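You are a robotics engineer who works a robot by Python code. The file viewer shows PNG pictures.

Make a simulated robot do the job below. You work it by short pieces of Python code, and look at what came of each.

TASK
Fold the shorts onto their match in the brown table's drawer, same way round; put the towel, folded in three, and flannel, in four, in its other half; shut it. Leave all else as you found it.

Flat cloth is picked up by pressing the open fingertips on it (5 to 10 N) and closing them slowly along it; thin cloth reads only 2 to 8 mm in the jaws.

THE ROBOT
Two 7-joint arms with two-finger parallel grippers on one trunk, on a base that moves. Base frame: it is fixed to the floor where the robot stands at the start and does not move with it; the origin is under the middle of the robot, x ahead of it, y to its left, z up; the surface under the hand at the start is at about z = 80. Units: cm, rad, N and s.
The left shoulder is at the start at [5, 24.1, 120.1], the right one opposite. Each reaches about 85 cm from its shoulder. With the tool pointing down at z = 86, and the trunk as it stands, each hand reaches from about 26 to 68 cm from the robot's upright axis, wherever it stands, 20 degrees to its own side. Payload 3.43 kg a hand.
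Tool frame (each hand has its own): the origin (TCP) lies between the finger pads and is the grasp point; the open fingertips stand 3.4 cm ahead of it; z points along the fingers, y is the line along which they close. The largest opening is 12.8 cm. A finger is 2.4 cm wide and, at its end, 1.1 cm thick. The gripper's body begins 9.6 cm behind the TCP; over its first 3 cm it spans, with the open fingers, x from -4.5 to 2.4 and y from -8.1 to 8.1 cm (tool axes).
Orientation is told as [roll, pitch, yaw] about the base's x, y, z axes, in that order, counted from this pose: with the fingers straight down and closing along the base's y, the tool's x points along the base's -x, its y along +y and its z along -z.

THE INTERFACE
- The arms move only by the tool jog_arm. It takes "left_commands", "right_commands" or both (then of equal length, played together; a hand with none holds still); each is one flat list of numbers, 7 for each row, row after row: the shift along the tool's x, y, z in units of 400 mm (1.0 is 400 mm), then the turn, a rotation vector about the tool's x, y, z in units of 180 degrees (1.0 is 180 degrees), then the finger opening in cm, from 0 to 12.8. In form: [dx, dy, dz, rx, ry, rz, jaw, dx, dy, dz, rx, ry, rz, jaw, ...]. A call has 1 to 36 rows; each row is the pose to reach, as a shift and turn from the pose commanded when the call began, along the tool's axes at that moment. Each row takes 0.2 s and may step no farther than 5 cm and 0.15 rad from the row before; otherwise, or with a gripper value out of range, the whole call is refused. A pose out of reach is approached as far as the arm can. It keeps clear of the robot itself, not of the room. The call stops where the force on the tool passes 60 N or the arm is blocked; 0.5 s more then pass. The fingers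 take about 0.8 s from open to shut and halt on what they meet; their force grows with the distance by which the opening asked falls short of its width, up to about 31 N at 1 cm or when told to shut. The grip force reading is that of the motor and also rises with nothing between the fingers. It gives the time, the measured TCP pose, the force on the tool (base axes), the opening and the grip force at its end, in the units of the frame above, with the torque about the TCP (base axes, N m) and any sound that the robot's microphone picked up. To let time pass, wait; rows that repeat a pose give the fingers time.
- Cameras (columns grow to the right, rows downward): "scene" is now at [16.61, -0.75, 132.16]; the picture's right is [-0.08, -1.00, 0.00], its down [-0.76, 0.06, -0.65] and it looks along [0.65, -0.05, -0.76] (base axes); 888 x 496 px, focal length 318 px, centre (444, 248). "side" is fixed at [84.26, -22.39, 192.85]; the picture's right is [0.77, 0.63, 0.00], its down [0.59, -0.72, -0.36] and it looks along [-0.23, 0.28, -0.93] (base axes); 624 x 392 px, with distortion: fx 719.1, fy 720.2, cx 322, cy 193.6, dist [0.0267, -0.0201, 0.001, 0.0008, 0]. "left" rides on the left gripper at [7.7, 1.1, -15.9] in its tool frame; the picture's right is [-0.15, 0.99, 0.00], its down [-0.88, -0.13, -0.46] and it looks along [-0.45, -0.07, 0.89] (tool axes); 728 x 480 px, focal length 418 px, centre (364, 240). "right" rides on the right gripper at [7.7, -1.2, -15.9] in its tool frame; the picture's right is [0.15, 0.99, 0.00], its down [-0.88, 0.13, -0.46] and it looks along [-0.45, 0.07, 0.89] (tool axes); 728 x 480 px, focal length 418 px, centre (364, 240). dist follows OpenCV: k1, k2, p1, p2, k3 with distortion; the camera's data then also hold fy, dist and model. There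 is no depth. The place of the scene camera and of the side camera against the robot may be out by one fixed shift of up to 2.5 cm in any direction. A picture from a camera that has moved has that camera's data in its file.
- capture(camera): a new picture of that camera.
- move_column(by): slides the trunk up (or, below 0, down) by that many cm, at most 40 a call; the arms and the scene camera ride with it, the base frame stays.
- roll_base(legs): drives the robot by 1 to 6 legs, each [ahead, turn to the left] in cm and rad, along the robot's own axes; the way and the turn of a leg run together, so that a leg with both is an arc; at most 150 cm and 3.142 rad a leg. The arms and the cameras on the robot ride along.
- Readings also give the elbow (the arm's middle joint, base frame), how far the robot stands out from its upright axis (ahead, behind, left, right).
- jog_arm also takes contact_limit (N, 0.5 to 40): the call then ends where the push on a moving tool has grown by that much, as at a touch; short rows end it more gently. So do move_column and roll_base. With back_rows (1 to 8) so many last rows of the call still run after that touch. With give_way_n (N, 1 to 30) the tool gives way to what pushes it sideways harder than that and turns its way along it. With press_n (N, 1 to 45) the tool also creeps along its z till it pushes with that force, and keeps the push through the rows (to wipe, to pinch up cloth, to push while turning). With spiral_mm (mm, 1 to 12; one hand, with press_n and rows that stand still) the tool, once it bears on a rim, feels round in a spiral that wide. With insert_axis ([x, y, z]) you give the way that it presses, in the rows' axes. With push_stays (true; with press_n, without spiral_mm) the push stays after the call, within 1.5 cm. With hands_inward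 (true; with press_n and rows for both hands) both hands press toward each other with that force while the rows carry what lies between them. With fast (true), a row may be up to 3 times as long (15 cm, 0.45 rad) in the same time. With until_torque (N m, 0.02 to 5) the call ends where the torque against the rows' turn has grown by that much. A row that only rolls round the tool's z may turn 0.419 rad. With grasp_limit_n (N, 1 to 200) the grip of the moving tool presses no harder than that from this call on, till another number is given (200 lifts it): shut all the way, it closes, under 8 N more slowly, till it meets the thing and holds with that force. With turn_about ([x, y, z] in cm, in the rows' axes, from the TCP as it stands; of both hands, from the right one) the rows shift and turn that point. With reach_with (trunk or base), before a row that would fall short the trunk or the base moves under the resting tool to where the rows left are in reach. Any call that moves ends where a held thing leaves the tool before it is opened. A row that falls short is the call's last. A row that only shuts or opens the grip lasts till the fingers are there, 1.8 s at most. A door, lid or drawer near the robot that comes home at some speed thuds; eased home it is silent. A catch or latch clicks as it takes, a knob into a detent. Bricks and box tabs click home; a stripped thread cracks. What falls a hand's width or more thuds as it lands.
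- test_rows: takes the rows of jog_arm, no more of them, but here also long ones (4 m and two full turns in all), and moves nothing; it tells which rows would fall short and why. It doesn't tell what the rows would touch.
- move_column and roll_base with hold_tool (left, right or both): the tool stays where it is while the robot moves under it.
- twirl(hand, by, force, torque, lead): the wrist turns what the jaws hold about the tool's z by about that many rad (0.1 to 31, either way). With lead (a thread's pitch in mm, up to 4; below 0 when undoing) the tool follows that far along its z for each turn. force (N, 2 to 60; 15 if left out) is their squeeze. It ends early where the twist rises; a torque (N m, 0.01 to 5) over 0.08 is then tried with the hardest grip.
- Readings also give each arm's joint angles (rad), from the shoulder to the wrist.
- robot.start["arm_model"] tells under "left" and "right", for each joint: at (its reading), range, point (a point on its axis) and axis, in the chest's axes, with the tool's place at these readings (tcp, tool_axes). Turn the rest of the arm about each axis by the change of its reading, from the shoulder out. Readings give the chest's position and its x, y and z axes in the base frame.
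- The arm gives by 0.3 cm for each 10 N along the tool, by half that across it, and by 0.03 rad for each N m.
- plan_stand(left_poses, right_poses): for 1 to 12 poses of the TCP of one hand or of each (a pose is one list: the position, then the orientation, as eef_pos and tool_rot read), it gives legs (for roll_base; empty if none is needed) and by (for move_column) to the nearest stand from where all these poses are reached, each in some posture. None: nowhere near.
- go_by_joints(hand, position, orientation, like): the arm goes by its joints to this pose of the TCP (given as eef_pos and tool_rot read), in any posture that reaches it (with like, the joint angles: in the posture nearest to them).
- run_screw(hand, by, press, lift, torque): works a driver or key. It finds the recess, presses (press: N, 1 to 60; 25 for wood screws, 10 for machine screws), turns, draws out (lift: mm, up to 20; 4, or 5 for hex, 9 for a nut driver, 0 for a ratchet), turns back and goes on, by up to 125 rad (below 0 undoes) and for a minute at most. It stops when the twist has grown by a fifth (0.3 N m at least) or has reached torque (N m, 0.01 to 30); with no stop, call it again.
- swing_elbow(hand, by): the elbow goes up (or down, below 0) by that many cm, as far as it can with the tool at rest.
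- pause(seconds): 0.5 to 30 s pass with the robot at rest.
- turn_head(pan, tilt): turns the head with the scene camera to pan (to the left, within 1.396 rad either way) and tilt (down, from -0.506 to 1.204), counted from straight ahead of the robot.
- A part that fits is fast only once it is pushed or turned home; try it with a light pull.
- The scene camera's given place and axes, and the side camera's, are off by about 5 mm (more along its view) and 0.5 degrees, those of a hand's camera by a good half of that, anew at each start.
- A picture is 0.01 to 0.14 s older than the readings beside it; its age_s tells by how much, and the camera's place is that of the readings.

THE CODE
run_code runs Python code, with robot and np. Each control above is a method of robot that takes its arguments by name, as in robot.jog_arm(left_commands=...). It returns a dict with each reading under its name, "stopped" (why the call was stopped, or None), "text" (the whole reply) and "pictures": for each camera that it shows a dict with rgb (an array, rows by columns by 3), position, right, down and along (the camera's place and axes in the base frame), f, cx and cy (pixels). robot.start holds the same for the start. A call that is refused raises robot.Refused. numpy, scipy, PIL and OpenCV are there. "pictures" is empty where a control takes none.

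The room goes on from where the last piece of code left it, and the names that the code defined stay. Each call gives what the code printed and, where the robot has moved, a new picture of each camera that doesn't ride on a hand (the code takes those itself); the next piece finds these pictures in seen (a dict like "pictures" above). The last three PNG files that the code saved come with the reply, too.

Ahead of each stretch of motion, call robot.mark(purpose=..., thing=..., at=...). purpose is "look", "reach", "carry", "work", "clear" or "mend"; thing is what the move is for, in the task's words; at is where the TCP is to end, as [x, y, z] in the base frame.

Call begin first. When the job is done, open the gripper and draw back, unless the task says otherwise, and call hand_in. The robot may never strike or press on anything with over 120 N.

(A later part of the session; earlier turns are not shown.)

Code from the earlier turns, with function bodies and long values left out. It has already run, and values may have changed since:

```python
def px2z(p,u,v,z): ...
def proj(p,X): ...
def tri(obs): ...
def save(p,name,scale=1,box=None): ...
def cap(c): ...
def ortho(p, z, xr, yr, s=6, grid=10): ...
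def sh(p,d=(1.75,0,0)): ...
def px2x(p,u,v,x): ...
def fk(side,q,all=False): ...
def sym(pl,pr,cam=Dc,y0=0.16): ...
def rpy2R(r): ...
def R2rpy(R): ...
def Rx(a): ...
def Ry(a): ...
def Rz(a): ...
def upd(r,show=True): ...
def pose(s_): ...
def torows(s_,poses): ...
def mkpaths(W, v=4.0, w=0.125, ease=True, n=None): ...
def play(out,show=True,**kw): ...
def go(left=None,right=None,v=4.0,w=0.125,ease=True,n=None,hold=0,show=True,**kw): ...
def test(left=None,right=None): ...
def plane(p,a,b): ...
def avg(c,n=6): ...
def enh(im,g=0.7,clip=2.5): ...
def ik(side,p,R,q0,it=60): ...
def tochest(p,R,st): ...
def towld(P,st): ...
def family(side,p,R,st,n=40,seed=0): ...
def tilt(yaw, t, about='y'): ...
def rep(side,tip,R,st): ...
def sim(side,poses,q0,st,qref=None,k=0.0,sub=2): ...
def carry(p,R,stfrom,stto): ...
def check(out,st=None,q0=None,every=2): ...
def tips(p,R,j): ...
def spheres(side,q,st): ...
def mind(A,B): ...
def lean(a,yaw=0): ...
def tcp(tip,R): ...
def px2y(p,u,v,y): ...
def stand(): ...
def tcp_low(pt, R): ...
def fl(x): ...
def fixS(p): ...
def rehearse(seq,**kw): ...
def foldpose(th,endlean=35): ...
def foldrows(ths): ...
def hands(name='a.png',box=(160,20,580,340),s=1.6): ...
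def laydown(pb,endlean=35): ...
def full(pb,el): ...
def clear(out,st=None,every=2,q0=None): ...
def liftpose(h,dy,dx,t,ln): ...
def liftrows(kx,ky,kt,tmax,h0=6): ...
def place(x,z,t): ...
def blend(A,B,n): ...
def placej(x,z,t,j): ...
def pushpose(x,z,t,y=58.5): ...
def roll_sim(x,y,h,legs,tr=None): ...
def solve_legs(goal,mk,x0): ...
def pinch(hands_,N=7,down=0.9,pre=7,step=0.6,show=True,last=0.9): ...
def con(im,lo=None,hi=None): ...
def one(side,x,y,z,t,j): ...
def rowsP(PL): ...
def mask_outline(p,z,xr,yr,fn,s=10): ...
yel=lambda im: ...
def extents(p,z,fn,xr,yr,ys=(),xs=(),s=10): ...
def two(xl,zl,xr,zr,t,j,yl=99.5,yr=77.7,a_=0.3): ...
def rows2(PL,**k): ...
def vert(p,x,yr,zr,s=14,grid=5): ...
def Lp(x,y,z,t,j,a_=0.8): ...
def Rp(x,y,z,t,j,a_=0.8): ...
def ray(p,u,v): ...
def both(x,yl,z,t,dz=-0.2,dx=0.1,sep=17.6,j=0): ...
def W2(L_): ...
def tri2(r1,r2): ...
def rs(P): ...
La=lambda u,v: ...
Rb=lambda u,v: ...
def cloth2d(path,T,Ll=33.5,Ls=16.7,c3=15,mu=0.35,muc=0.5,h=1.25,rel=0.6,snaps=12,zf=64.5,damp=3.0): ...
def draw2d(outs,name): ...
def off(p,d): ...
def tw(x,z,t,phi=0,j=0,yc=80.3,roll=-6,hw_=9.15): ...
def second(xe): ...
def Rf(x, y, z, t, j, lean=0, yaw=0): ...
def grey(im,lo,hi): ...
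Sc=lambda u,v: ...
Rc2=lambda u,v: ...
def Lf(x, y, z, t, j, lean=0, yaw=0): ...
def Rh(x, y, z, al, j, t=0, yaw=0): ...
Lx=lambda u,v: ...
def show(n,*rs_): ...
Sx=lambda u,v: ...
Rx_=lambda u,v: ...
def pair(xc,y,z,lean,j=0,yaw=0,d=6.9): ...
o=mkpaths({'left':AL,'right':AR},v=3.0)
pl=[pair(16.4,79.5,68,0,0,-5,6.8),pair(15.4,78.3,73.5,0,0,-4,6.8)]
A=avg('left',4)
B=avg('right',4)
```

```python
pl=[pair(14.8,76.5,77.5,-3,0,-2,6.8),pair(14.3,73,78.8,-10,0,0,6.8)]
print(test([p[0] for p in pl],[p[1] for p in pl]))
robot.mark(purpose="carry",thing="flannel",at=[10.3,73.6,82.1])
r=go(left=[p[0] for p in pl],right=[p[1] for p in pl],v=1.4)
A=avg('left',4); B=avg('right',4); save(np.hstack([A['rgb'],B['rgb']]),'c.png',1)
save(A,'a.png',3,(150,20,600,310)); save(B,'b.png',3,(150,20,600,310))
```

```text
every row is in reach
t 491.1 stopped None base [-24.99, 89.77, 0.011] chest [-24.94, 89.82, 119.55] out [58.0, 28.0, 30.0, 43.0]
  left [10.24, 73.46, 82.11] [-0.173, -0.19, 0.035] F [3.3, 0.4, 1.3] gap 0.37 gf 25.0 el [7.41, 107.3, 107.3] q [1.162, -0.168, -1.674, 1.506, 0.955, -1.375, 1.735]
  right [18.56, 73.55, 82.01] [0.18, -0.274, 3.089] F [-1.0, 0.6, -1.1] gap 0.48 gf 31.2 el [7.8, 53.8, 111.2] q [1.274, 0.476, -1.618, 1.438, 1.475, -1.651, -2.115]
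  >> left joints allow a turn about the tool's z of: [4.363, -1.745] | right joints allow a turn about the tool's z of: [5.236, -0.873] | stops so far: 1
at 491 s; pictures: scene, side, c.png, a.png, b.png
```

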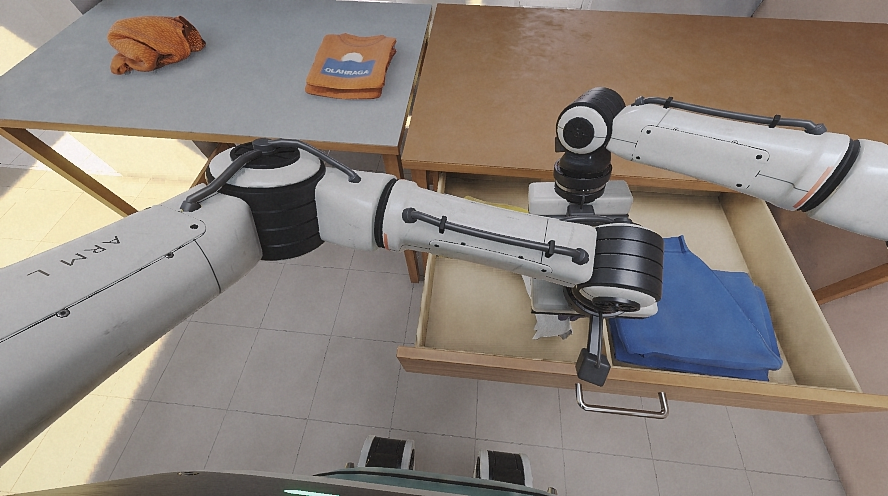

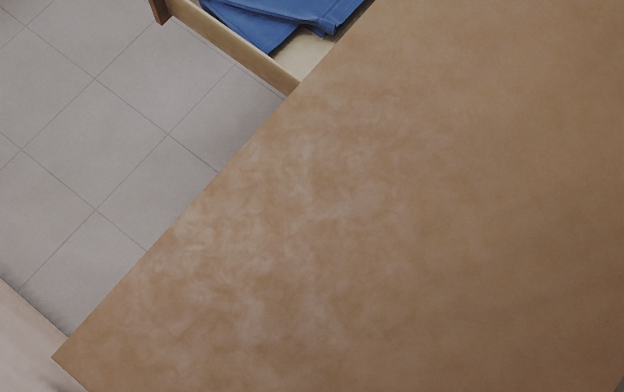

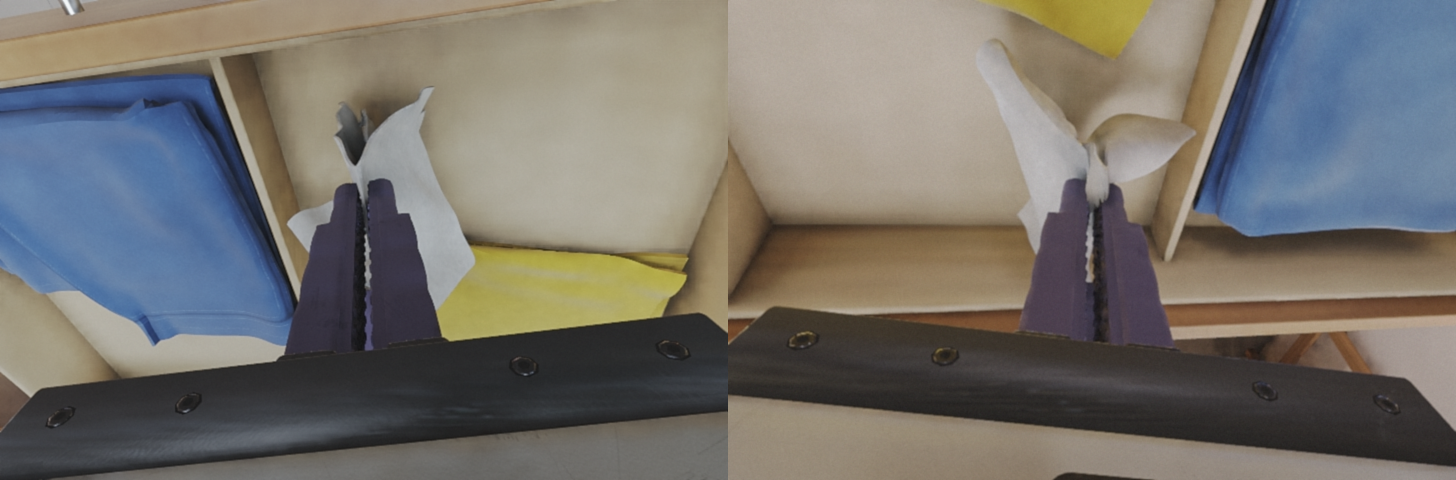

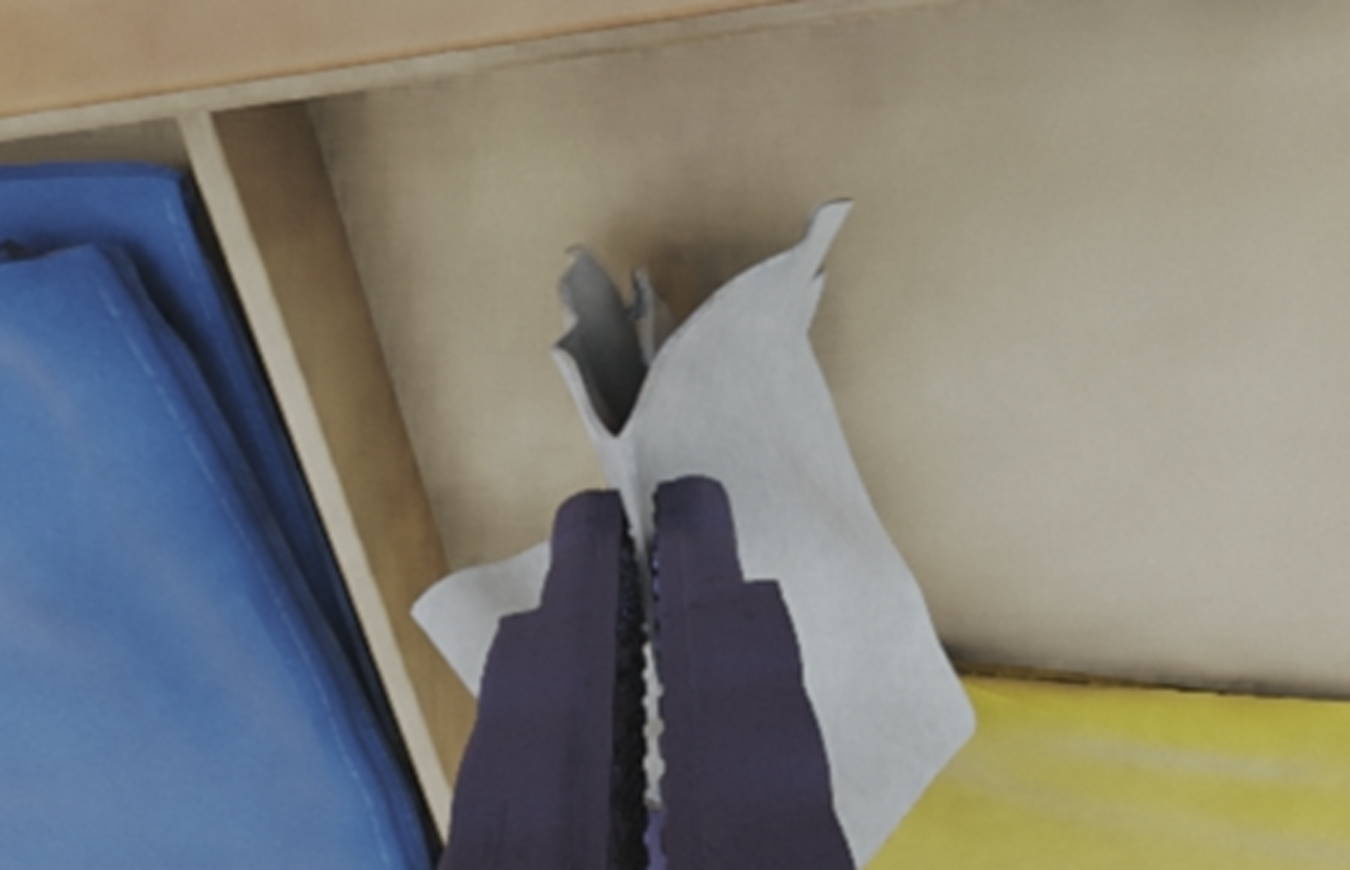

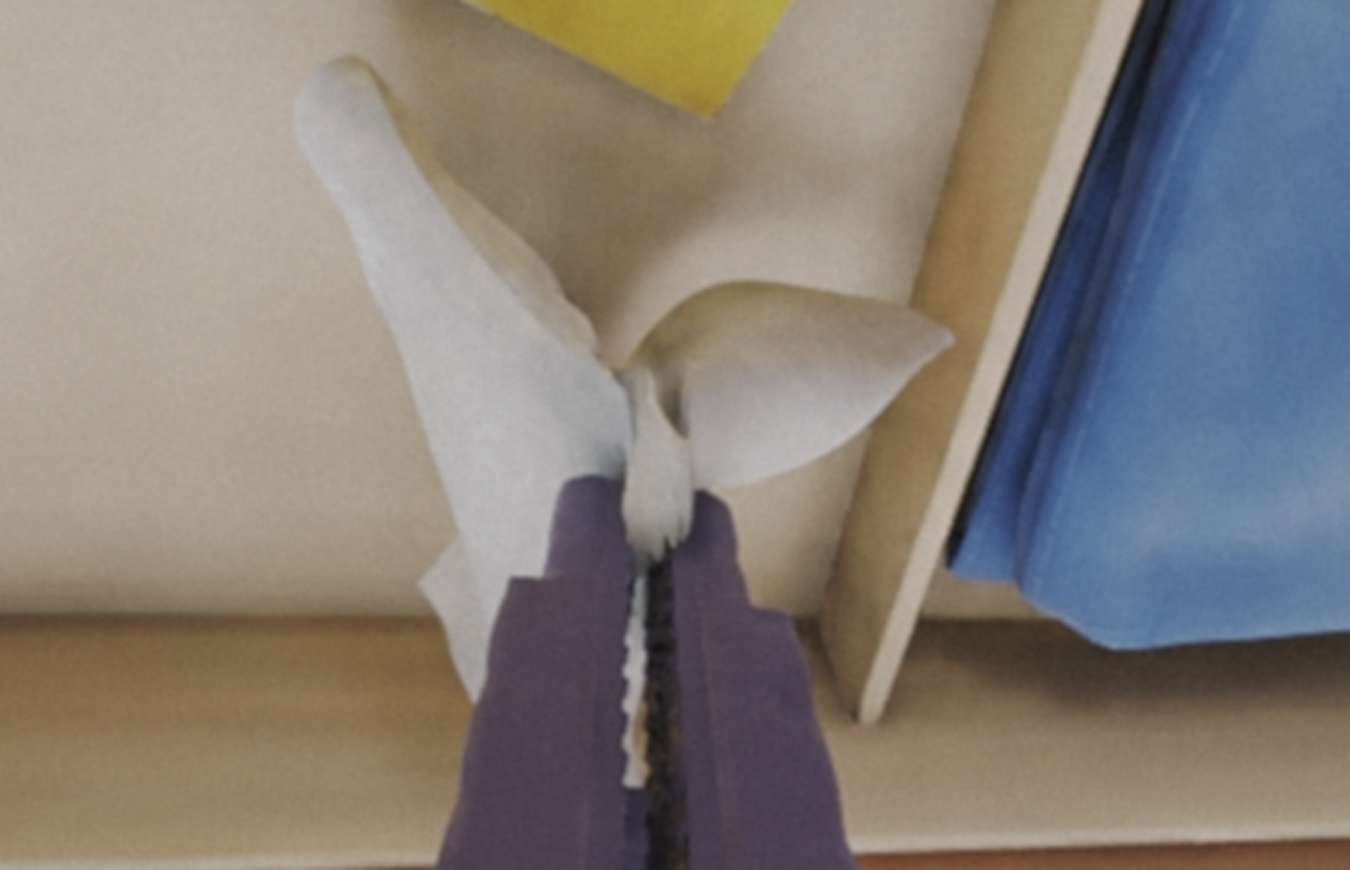

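```python
c=lambda u,v:(150+u/3,20+v/3)
print('right half far corner',tri2(ray(A,*c(412,608)),ray(B,*c(953,338))))
print('left near corner?',tri2(ray(A,*c(850,200)),ray(B,*c(420,585))))
print('left inner corner?',tri2(ray(A,*c(825,272)),ray(B,*c(420,585))))
print('left far',tri2(ray(A,*c(975,725)),ray(B,*c(297,105))), tri2(ray(A,*c(975,725)),ray(B,*c(345,58))), tri2(ray(A,*c(915,585)),ray(B,*c(350,230))))
def atz(p,u,v,z):
    o_,d_=ray(p,u,v); return (o_+d_*(z-o_[2])/d_[2]).round(1)
for z in(66,67.5,69,70.5): print(z,atz(B,*c(345,58),z),atz(B,*c(297,105),z),atz(A,*c(850,200),z),atz(A,*c(975,725),z),atz(A,*c(575,247),z),atz(A,*c(640,270),z))
S=avg('scene'); save(S,'a.png',8,(500,260,620,360))
save(np.hstack([enh(A['rgb'][60:330,260:500]),enh(B['rgb'][10:280,230:500])]),'b.png',3)
```

```text
right half far corner (array([17.68, 64.88, 71.04]), np.float64(0.18412787307603123))
left near corner? (array([ 8.84, 76.35, 69.42]), np.float64(0.12833990943711035))
left inner corner? (array([ 9.85, 76.1 , 70.63]), np.float64(0.6858895278731006))
left far (array([21.62, 78.87, 71.47]), np.float64(0.12044120465273625)) (array([22.24, 78.49, 70.78]), np.float64(0.9884856719058699)) (array([18.53, 77.77, 69.66]), np.float64(0.4931261121266466))
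66 [20.6 78.2 66. ] [19.6 79.2 66. ] [10.  76.2 66. ] [26.5 79.4 66. ] [10.5 69.5 66. ] [11.3 71.  66. ]
67.5 [21.2 78.1 67.5] [20.1 79.1 67.5] [ 9.5 76.2 67.5] [25.2 79.2 67.5] [10.  69.9 67.5] [10.7 71.3 67.5]
69 [21.7 78.1 69. ] [20.7 79.  69. ] [ 9.  76.3 69. ] [23.8 79.1 69. ] [ 9.5 70.2 69. ] [10.1 71.6 69. ]
70.5 [22.2 78.  70.5] [21.3 78.9 70.5] [ 8.5 76.3 70.5] [22.5 79.  70.5] [ 8.9 70.6 70.5] [ 9.5 71.9 70.5]
at 492 s; pictures: a.png, b.png
```

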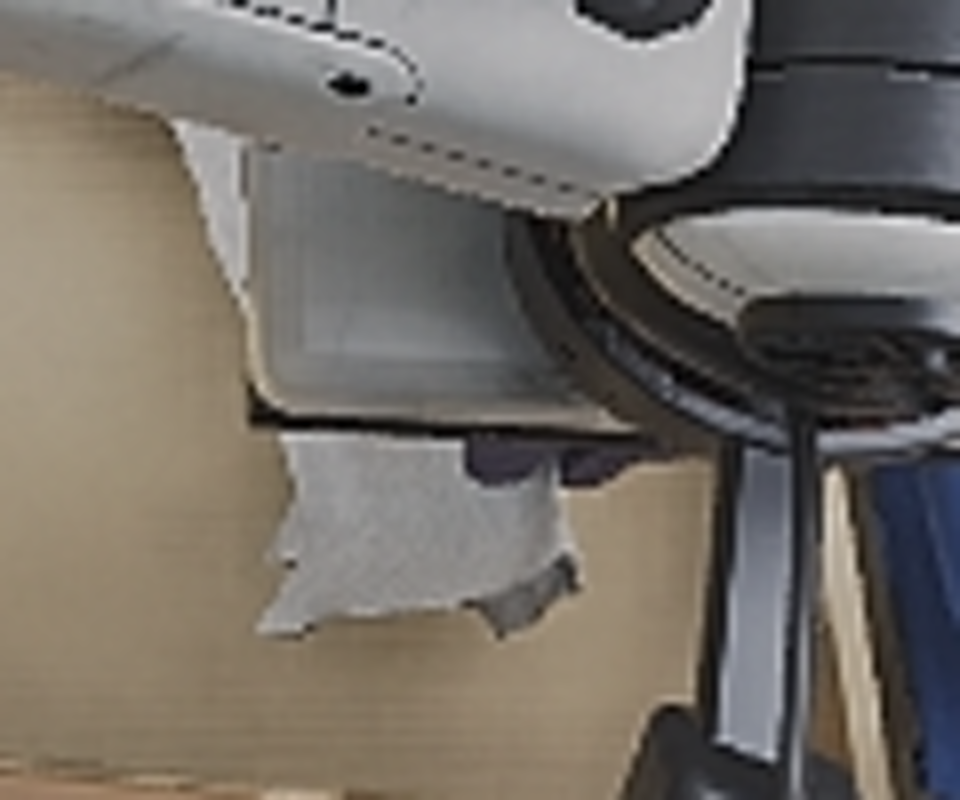

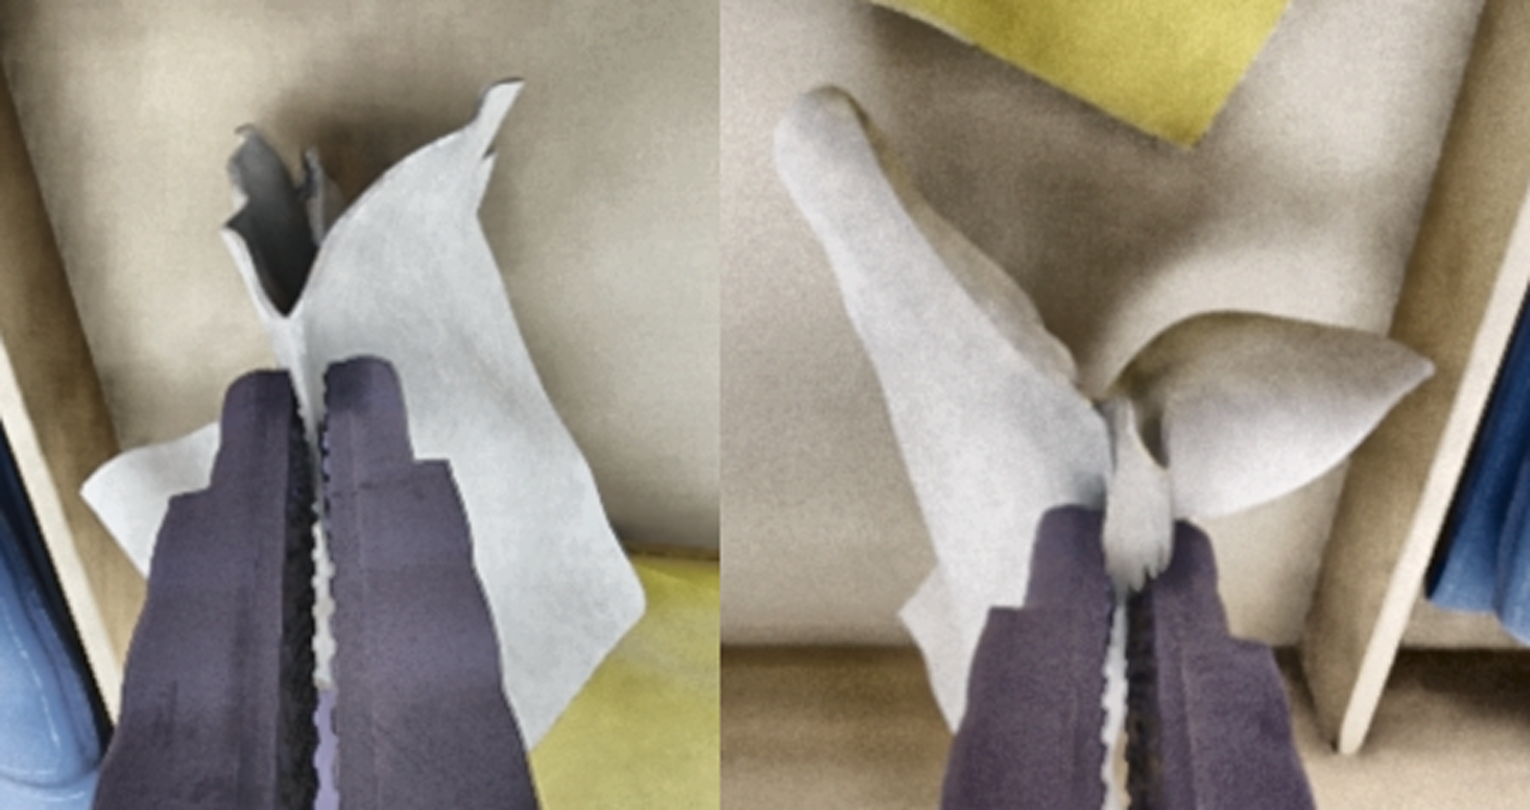

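```python
def tp(P,show=False):
    pl=[pair(*p) for p in P]; TL=[p[0] for p in pl]; TR=[p[1] for p in pl]
    print(test(TL,TR))
    if show:
        o=mkpaths({'left':TL,'right':TR},v=3.0); q=clear(o,every=2); print(q)
    return TL,TR
for ln in(-20,-30,-40,-50):
    print(ln); tp([(14.3,70,83,-15,0,0,6.8),(14.3,58,83,ln,0,0,6.8),(14.3,57.5,80,ln,0,0,6.8),(14.3,64,77,ln,0,0,6.8),(14.3,72,70.5,max(ln,-40),0,0,6.8),(14.3,77,68.5,max(ln,-32),0,0,6.8),(14.3,82,68,-24,0,0,6.8)])
# shorts' height near the divider
print(tri2(ray(A,147,101),ray(B,*c(1020,590))),tri2(ray(A,*c(180,172)),ray(B,*c(948,570))))
save(np.hstack([A['rgb'][40:360,0:320],B['rgb'][0:320,400:720]]),'a.png',2.3)
```

```text
-20
left hand would fall short: row 2, 3, 4 (row 2: the arm would meet the robot's body; short by 7.8 cm and 0.07 rad; another posture of the arm reaches the last pose; with reach_with the robot looks for a place from which the rows are in reach)
-30
left hand would fall short: row 2, 3, 4 (row 2: the arm would meet the robot's body; short by 4.8 cm and 0.105 rad; another posture of the arm reaches the last pose; with reach_with the robot looks for a place from which the rows are in reach)
-40
every row is in reach
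-50
every row is in reach
(array([ 7.97, 57.7 , 68.89]), np.float64(2.5403595662460274)) (array([ 7.58, 60.34, 66.72]), np.float64(0.11904835728376202))
at 492 s; pictures: scene, side, a.png
```

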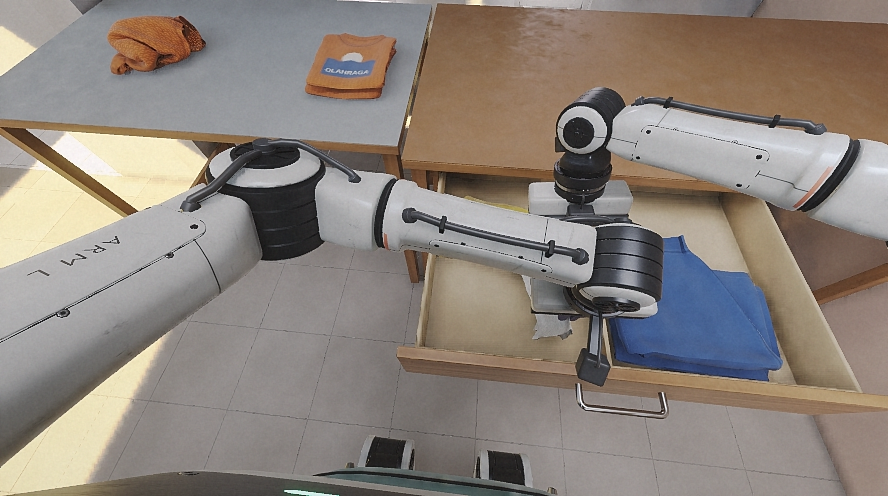

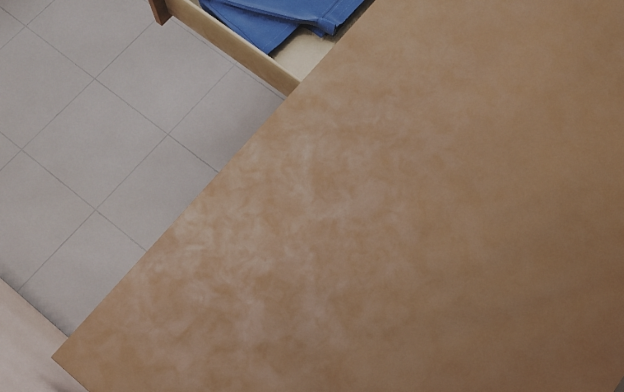

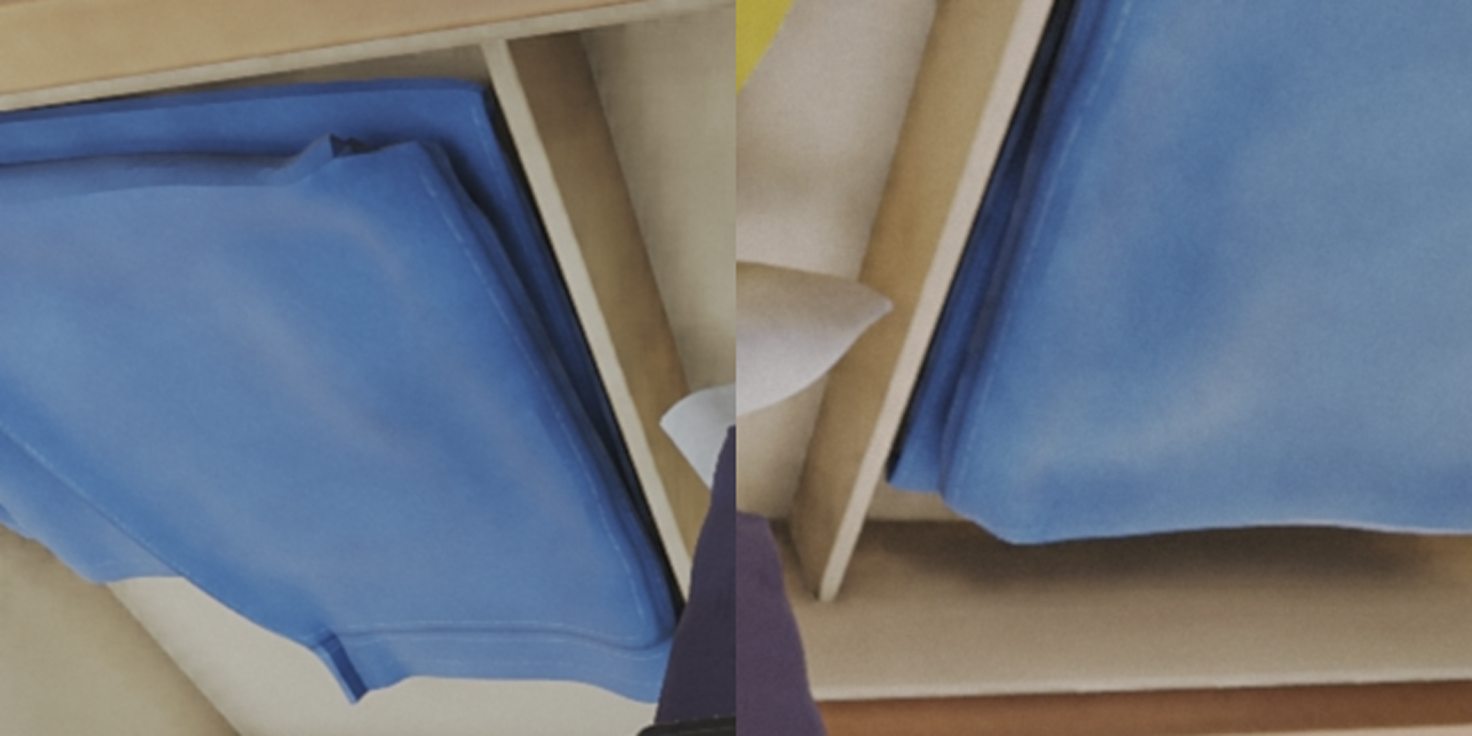

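```python
TL,TR=tp([(14.3,71.5,82.5,-18,0,0,6.8),(14.3,64.5,84,-36,0,0,6.8),(14.3,59.3,83.6,-47,0,0,6.8),(14.3,58.3,81.4,-50,0,0,6.8)],True)
o=mkpaths({'left':TL,'right':TR},v=2.2,w=0.085)
print(test(o['left'],o['right']),len(o['left']))
```

```text
every row is in reach
0 L [10.24 73.29 83.59] el [  7.89 108.21 107.64] e0.0 | R [18.59 73.34 83.5 ] el [  8.14  54.23 111.91] e0.0 gap 3.4 wall 48.2
2 L [10.25 70.52 86.34] el [  7.83 110.51 106.64] e0.0 | R [18.64 70.46 86.28] el [  9.13  55.76 113.6 ] e0.0 gap 3.5 wall 49.8
4 L [10.25 64.73 86.59] el [  6.25 109.61 103.87] e0.0 | R [18.64 64.69 86.54] el [  9.17  55.73 113.86] e0.0 gap 3.5 wall 49.7
6 L [10.25 61.01 84.41] el [  4.12 108.52 101.03] e0.0 | R [18.64 60.96 84.36] el [  9.1   56.43 112.46] e0.0 gap 3.5 wall 50.4
7 L [10.25 60.86 83.55] el [  3.73 108.53 100.52] e0.0 | R [18.64 60.8  83.5 ] el [  9.09  56.86 111.92] e0.0 gap 3.5 wall 50.9
{'left': array([ 0.9 , -0.12, -1.59,  1.43,  0.62, -0.69,  1.78]), 'right': array([ 1.33,  0.36, -1.92,  1.29,  1.28, -1.99, -2.  ])}
every row is in reach 11
at 492 s; pictures: scene, side
```

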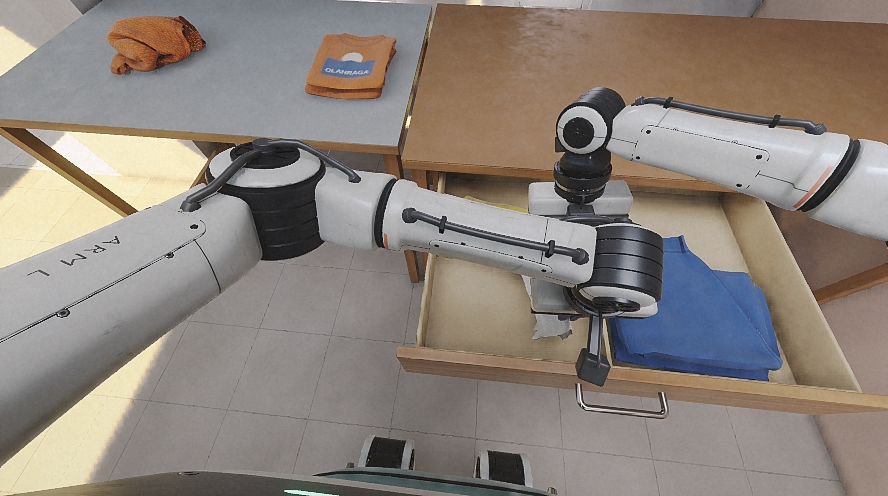

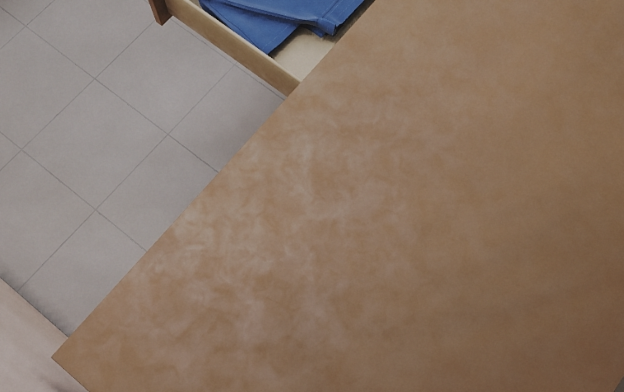

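```python
robot.mark(purpose="carry",thing="flannel",at=[10.3,60.9,83.6])
r=play(o,True)
A=avg('left',4); B=avg('right',4); save(np.hstack([A['rgb'],B['rgb']]),'c.png',1)
save(A,'a.png',3,(150,20,600,310)); save(B,'b.png',3,(150,20,600,310))
```

```text
t 494.7 stopped None base [-24.99, 89.77, 0.011] chest [-24.94, 89.82, 119.72] out [58.0, 28.0, 30.0, 39.0]
  left [10.3, 60.97, 83.58] [-0.878, -0.122, 0.15] F [4.0, -1.8, 0.6] gap 0.37 gf 24.4 el [3.5, 108.6, 100.5] q [0.89, -0.124, -1.583, 1.426, 0.616, -0.695, 1.772]
  right [18.67, 60.83, 83.46] [0.892, -0.176, 2.923] F [-3.1, -0.8, 1.0] gap 0.44 gf 31.1 el [10.4, 58.7, 115.5] q [1.466, 0.3, -2.164, 1.285, 1.485, -1.834, -1.97]
  >> left joints allow a turn about the tool's z of: [1.92, -1.396] | right joints allow a turn about the tool's z of: [4.887, -1.047] | stops so far: 1
at 495 s; pictures: scene, side, c.png, a.png, b.png
```

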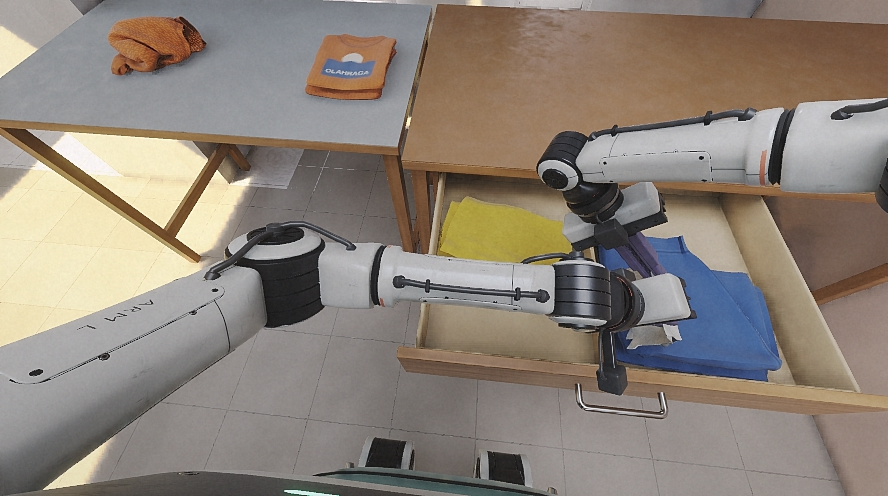

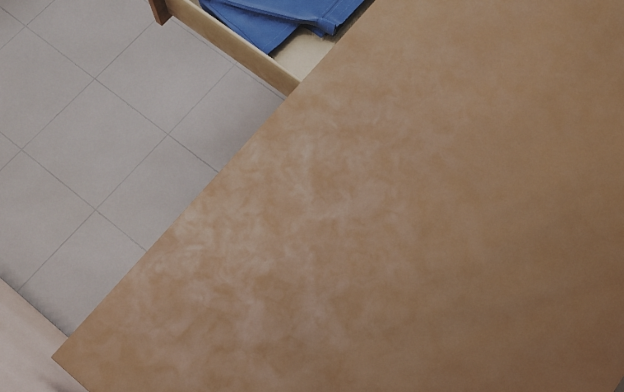

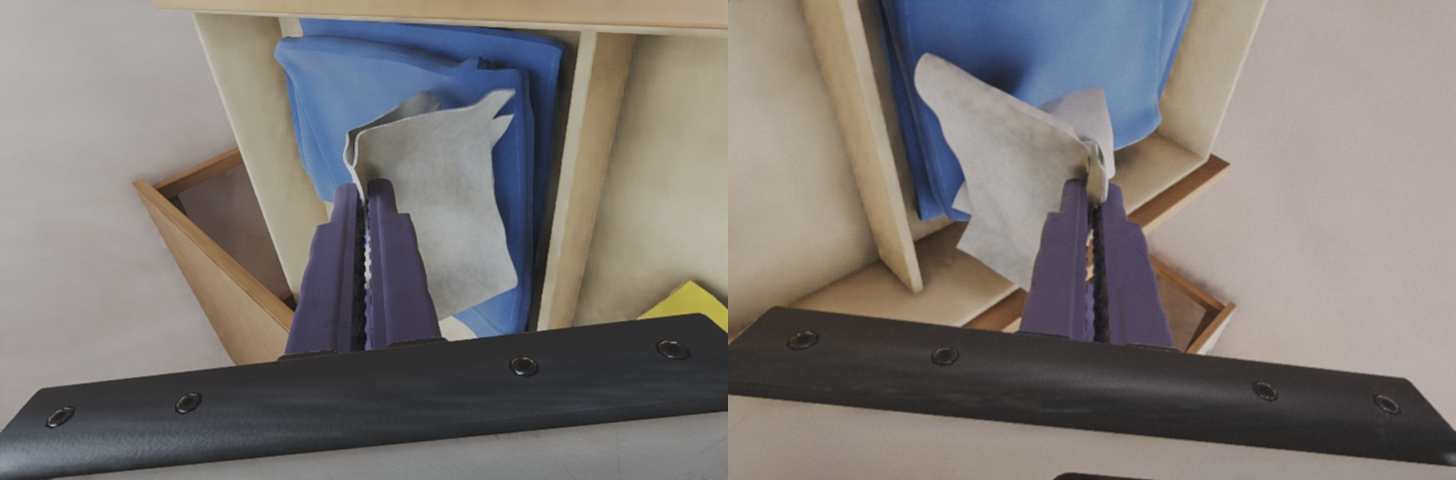

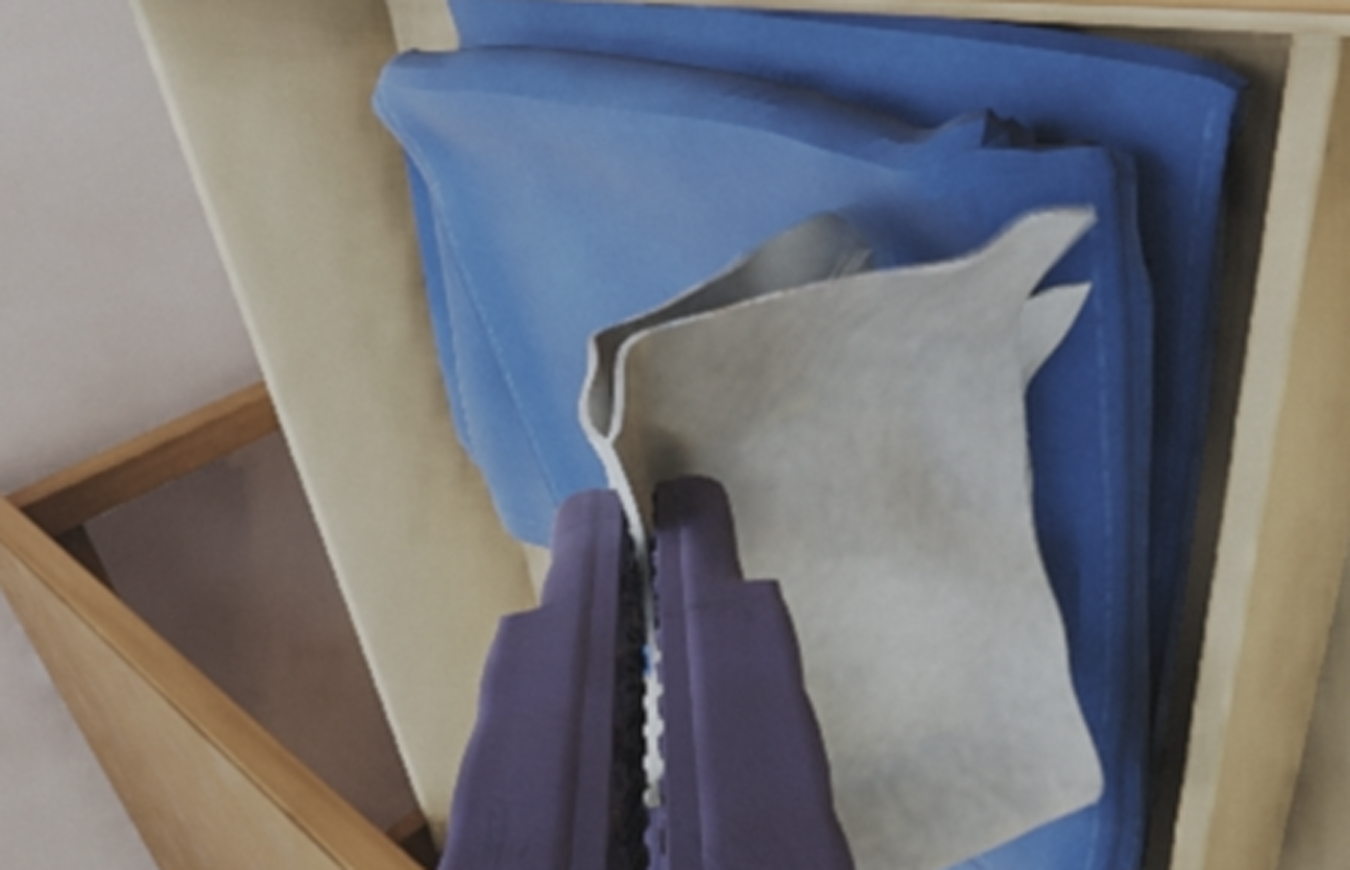

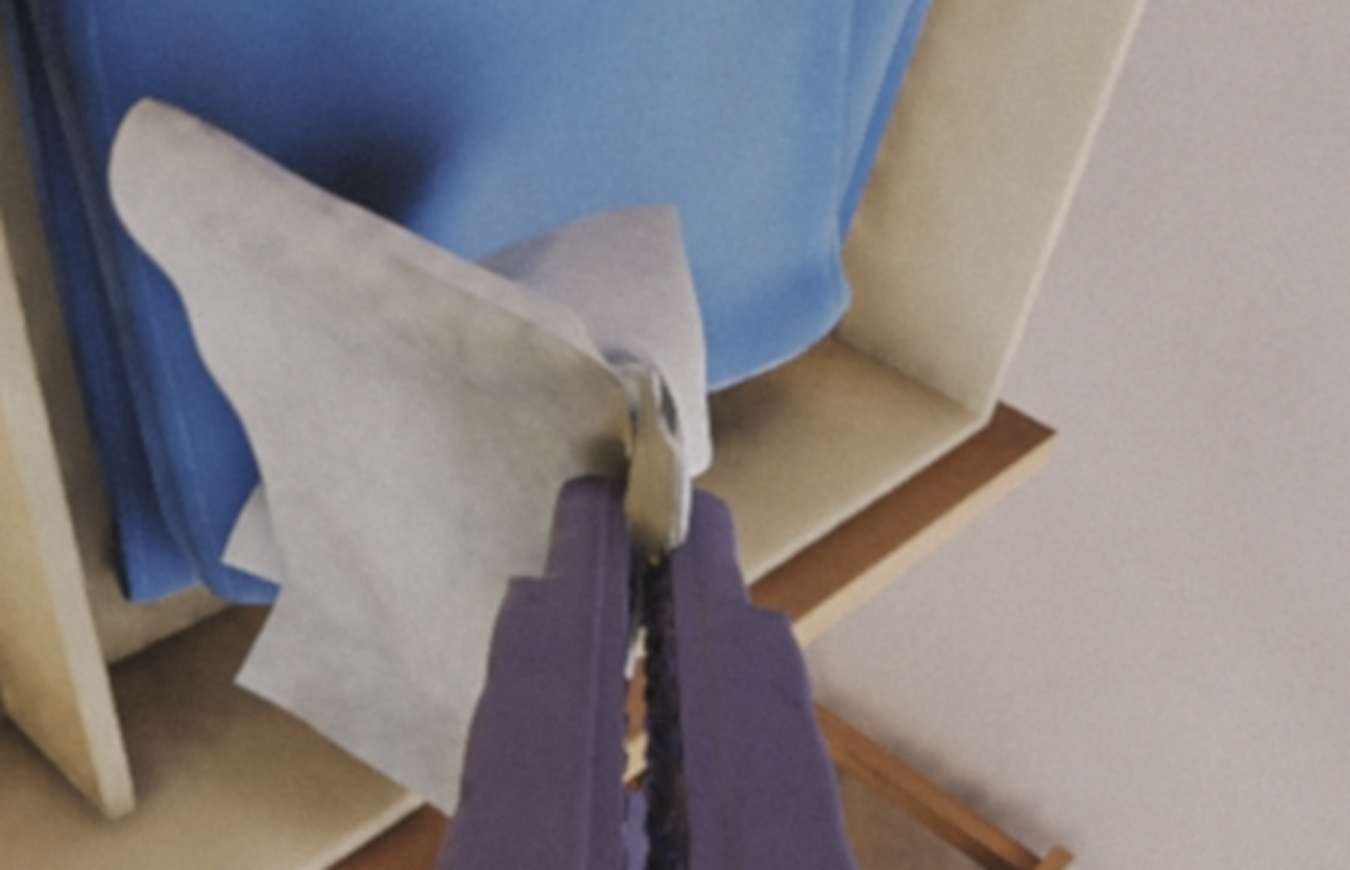

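```python
print('outer near',tri2(ray(A,*c(1093,210)),ray(B,*c(237,683))))
print('inner near',tri2(ray(A,*c(1090,285)),ray(B,*c(224,563))))
print('far',tri2(ray(A,*c(1100,795)),ray(B,*c(112,170))),tri2(ray(A,*c(1100,795)),ray(B,*c(145,100))))
print('divider top near end',tri2(ray(A,*c(1315,35)),ray(B,*c(120,812))))
print('shorts corner',tri2(ray(A,*c(1110,150)),ray(B,*c(225,598))),tri2(ray(A,*c(385,75)),ray(B,*c(845,300))))
for z in(70,72,74): print(z,atz(B,*c(678,208),z),atz(A,*c(830,213),z))
P=[(14.3,59.8,79.6,-50,0,0,6.8),(14.3,63,78,-50,0,0,6.8),(14.3,67,75.6,-50,0,0,6.8),(14.3,71,72.2,-46,0,0,6.8),(14.3,75,69.7,-38,0,0,6.8),(14.3,79,68.4,-31,0,0,6.8),(14.3,82,68,-26,0,0,6.8)]
TL,TR=tp(P,True)
o=mkpaths({'left':TL,'right':TR},v=1.7,w=0.085)
print(test(o['left'],o['right']),len(o['left']))
```

```text
outer near (array([ 8.43, 60.26, 71.6 ]), np.float64(0.02265811291166666))
inner near (array([10.62, 59.33, 69.99]), np.float64(0.024209975395086306))
far (array([21.5 , 61.97, 72.33]), np.float64(0.17934875639302178)) (array([22.29, 61.32, 71.78]), np.float64(0.8212944896126333))
divider top near end (array([ 5.49, 63.37, 70.95]), np.float64(0.05056134849862659))
shorts corner (array([ 8.41, 58.77, 68.81]), np.float64(0.10558576742215058)) (array([ 9.21, 31.96, 69.21]), np.float64(0.258693756047035))
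70 [15.9 44.  70. ] [10.3 52.5 70. ]
72 [17.2 46.6 72. ] [ 9.3 54.3 72. ]
74 [18.6 49.3 74. ] [ 8.3 56.2 74. ]
every row is in reach
0 L [10.27 61.6  82.56] el [  3.33 109.18 100.03] e0.0 | R [18.65 61.51 82.49] el [ 10.34  59.54 114.67] e0.0 gap 3.4 wall 53.5
2 L [10.25 66.21 79.79] el [  2.78 113.59  98.83] e0.0 | R [18.64 66.15 79.74] el [ 10.35  64.15 111.9 ] e0.0 gap 3.5 wall 58.2
4 L [10.25 70.97 76.59] el [  2.04 117.48  98.32] e0.0 | R [18.64 70.92 76.54] el [  9.24  69.2  108.88] e0.0 gap 3.5 wall 59.8
6 L [10.25 75.55 73.09] el [  2.1  119.48  98.81] e0.0 | R [18.64 75.5  73.03] el [  7.77  72.46 106.78] e0.0 gap 3.5 wall 59.8
8 L [10.25 80.94 71.23] el [  2.88 121.25 100.24] e0.0 | R [18.64 80.91 71.17] el [  7.03  74.22 106.29] e0.0 gap 3.5 wall 59.8
10 L [10.25 83.46 71.  ] el [  3.24 122.13 101.04] e0.0 | R [18.64 83.43 70.94] el [  6.86  74.85 106.36] e0.0 gap 3.5 wall 59.8
{'left': array([ 0.91,  0.32, -1.77,  1.7 ,  0.64, -0.86,  1.7 ]), 'right': array([ 1.13, -0.23, -2.  ,  0.55,  1.55, -1.57, -2.19])}
every row is in reach 18
at 496 s; pictures: scene, side
```

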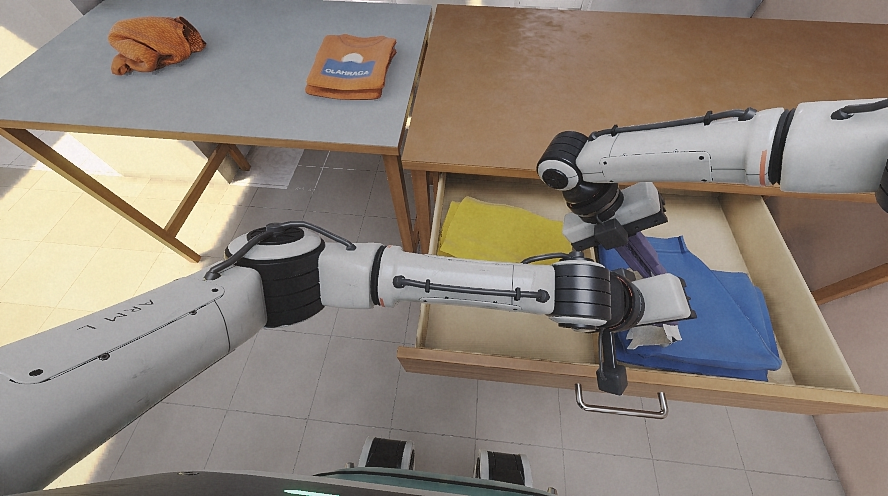

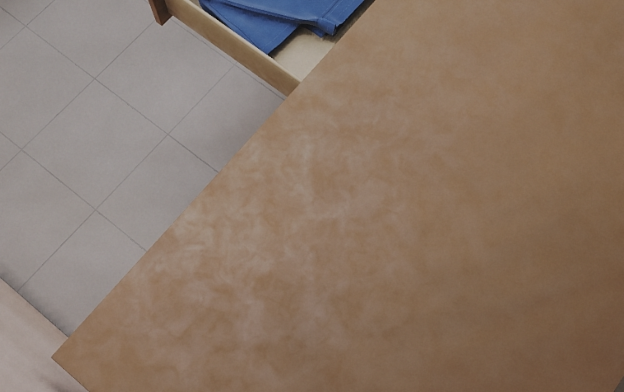

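```python
P=[(14.3,58.5,78.7,-50,0,0,6.8),(14.1,61,76.8,-50,0,0,6.8),(13.8,65,75,-50,0,0,6.8),(13.5,69,72.6,-48,0,0,6.8),(13.5,73,70.3,-42,0,0,6.8),(13.5,77,68.8,-35,0,0,6.8),(13.6,81.5,68.1,-27,0,0,6.8)]
TL,TR=tp(P)
o=mkpaths({'left':TL,'right':TR},v=1.6,w=0.085)
t_=test(o['left'],o['right']); print(t_,len(o['left']))
if t_.startswith('every'):
    robot.mark(purpose="carry",thing="flannel",at=[9.6,83,71.1])
    r=play(o,True)
    A=avg('left',4); B=avg('right',4); save(np.hstack([A['rgb'],B['rgb']]),'c.png',1)
    S=avg('scene'); save(S,'a.png',4,(420,200,660,380))
```

```text
every row is in reach
every row is in reach 19
t 499.8 stopped None base [-24.99, 89.77, 0.011] chest [-24.95, 89.83, 119.59] out [57.0, 28.0, 38.0, 30.0]
  left [9.53, 82.97, 70.9] [-0.489, -0.171, 0.085] F [2.9, 0.0, 2.0] gap 0.37 gf 24.3 el [2.9, 122.2, 100.6] q [0.902, 0.319, -1.777, 1.712, 0.611, -0.833, 1.712]
  right [17.84, 83.0, 71.09] [0.494, -0.248, 3.012] F [-0.8, -1.6, -1.8] gap 0.44 gf 31.0 el [7.4, 73.7, 106.3] q [1.141, -0.185, -1.979, 0.646, 1.515, -1.592, -2.128]
  >> left joints allow a turn about the tool's z of: [5.934, -2.094] | right joints allow a turn about the tool's z of: [5.061, -0.873] | stops so far: 1
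at 500 s; pictures: scene, side, c.png, a.png
```

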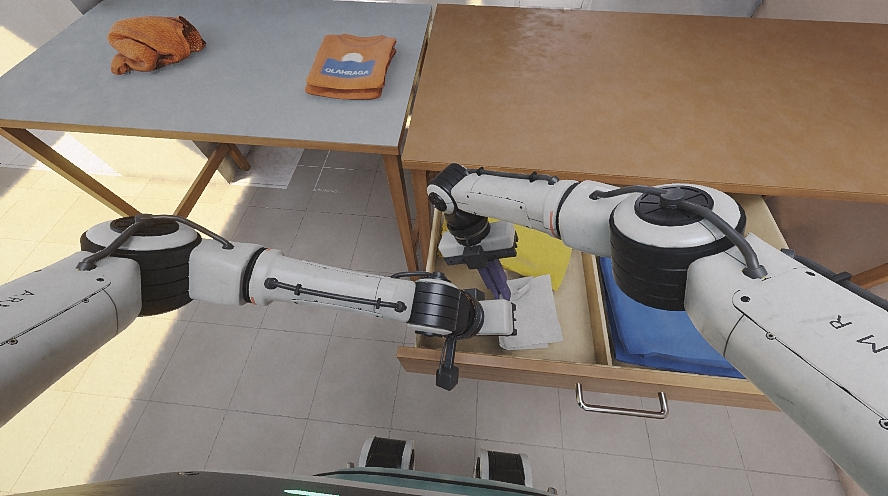

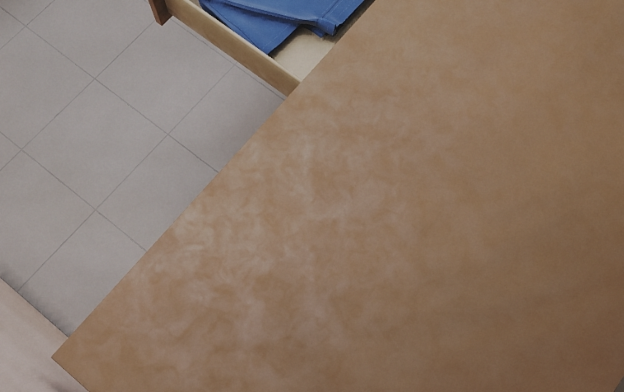

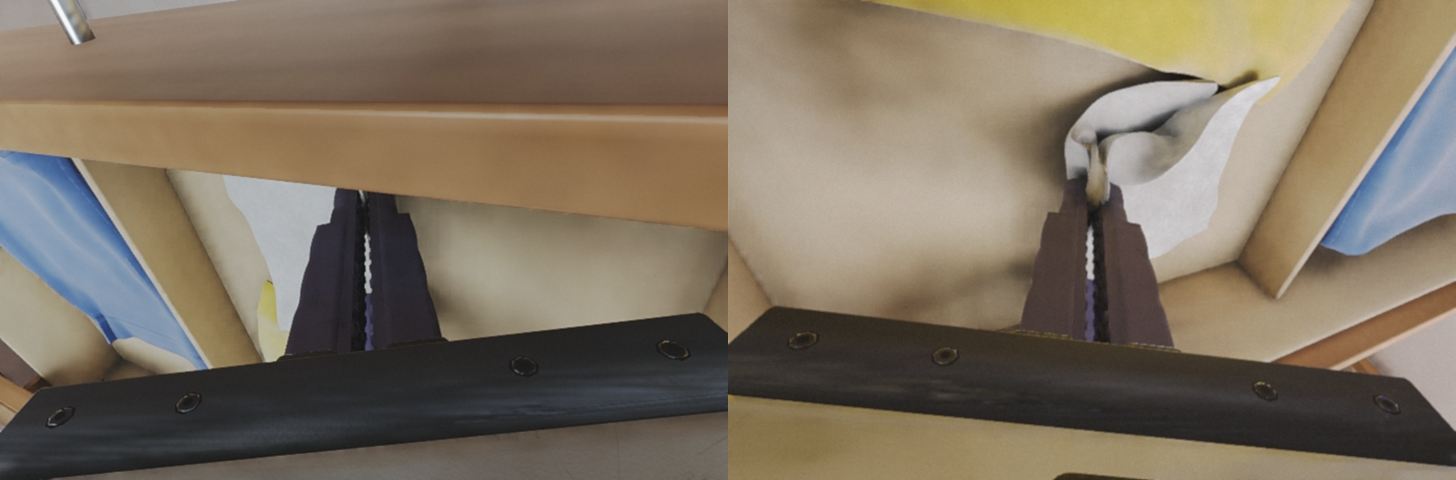

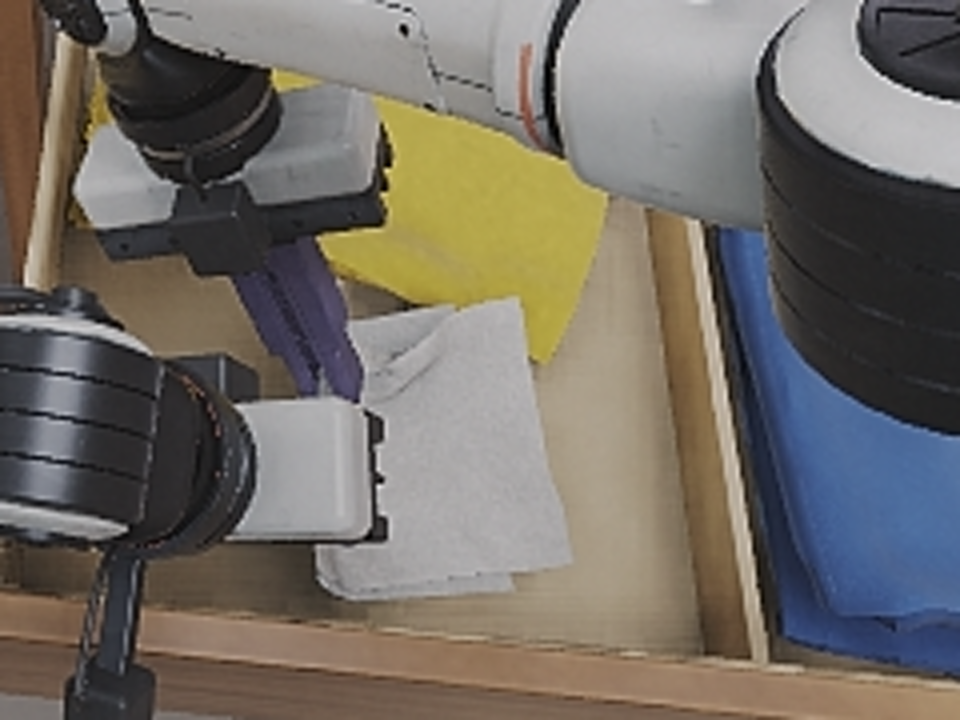

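```python
save(ortho(fixS(S),66.3,(2,32),(60,92),24,5),'a.png'); save(B,'b.png',4,(300,30,620,290))
print(test([pair(13.6,85,68.1,-22,0,0,6.8)[0]],[pair(13.6,85,68.1,-22,0,0,6.8)[1]]))
```

```text
every row is in reach
at 500 s; pictures: scene, side, a.png, b.png
```

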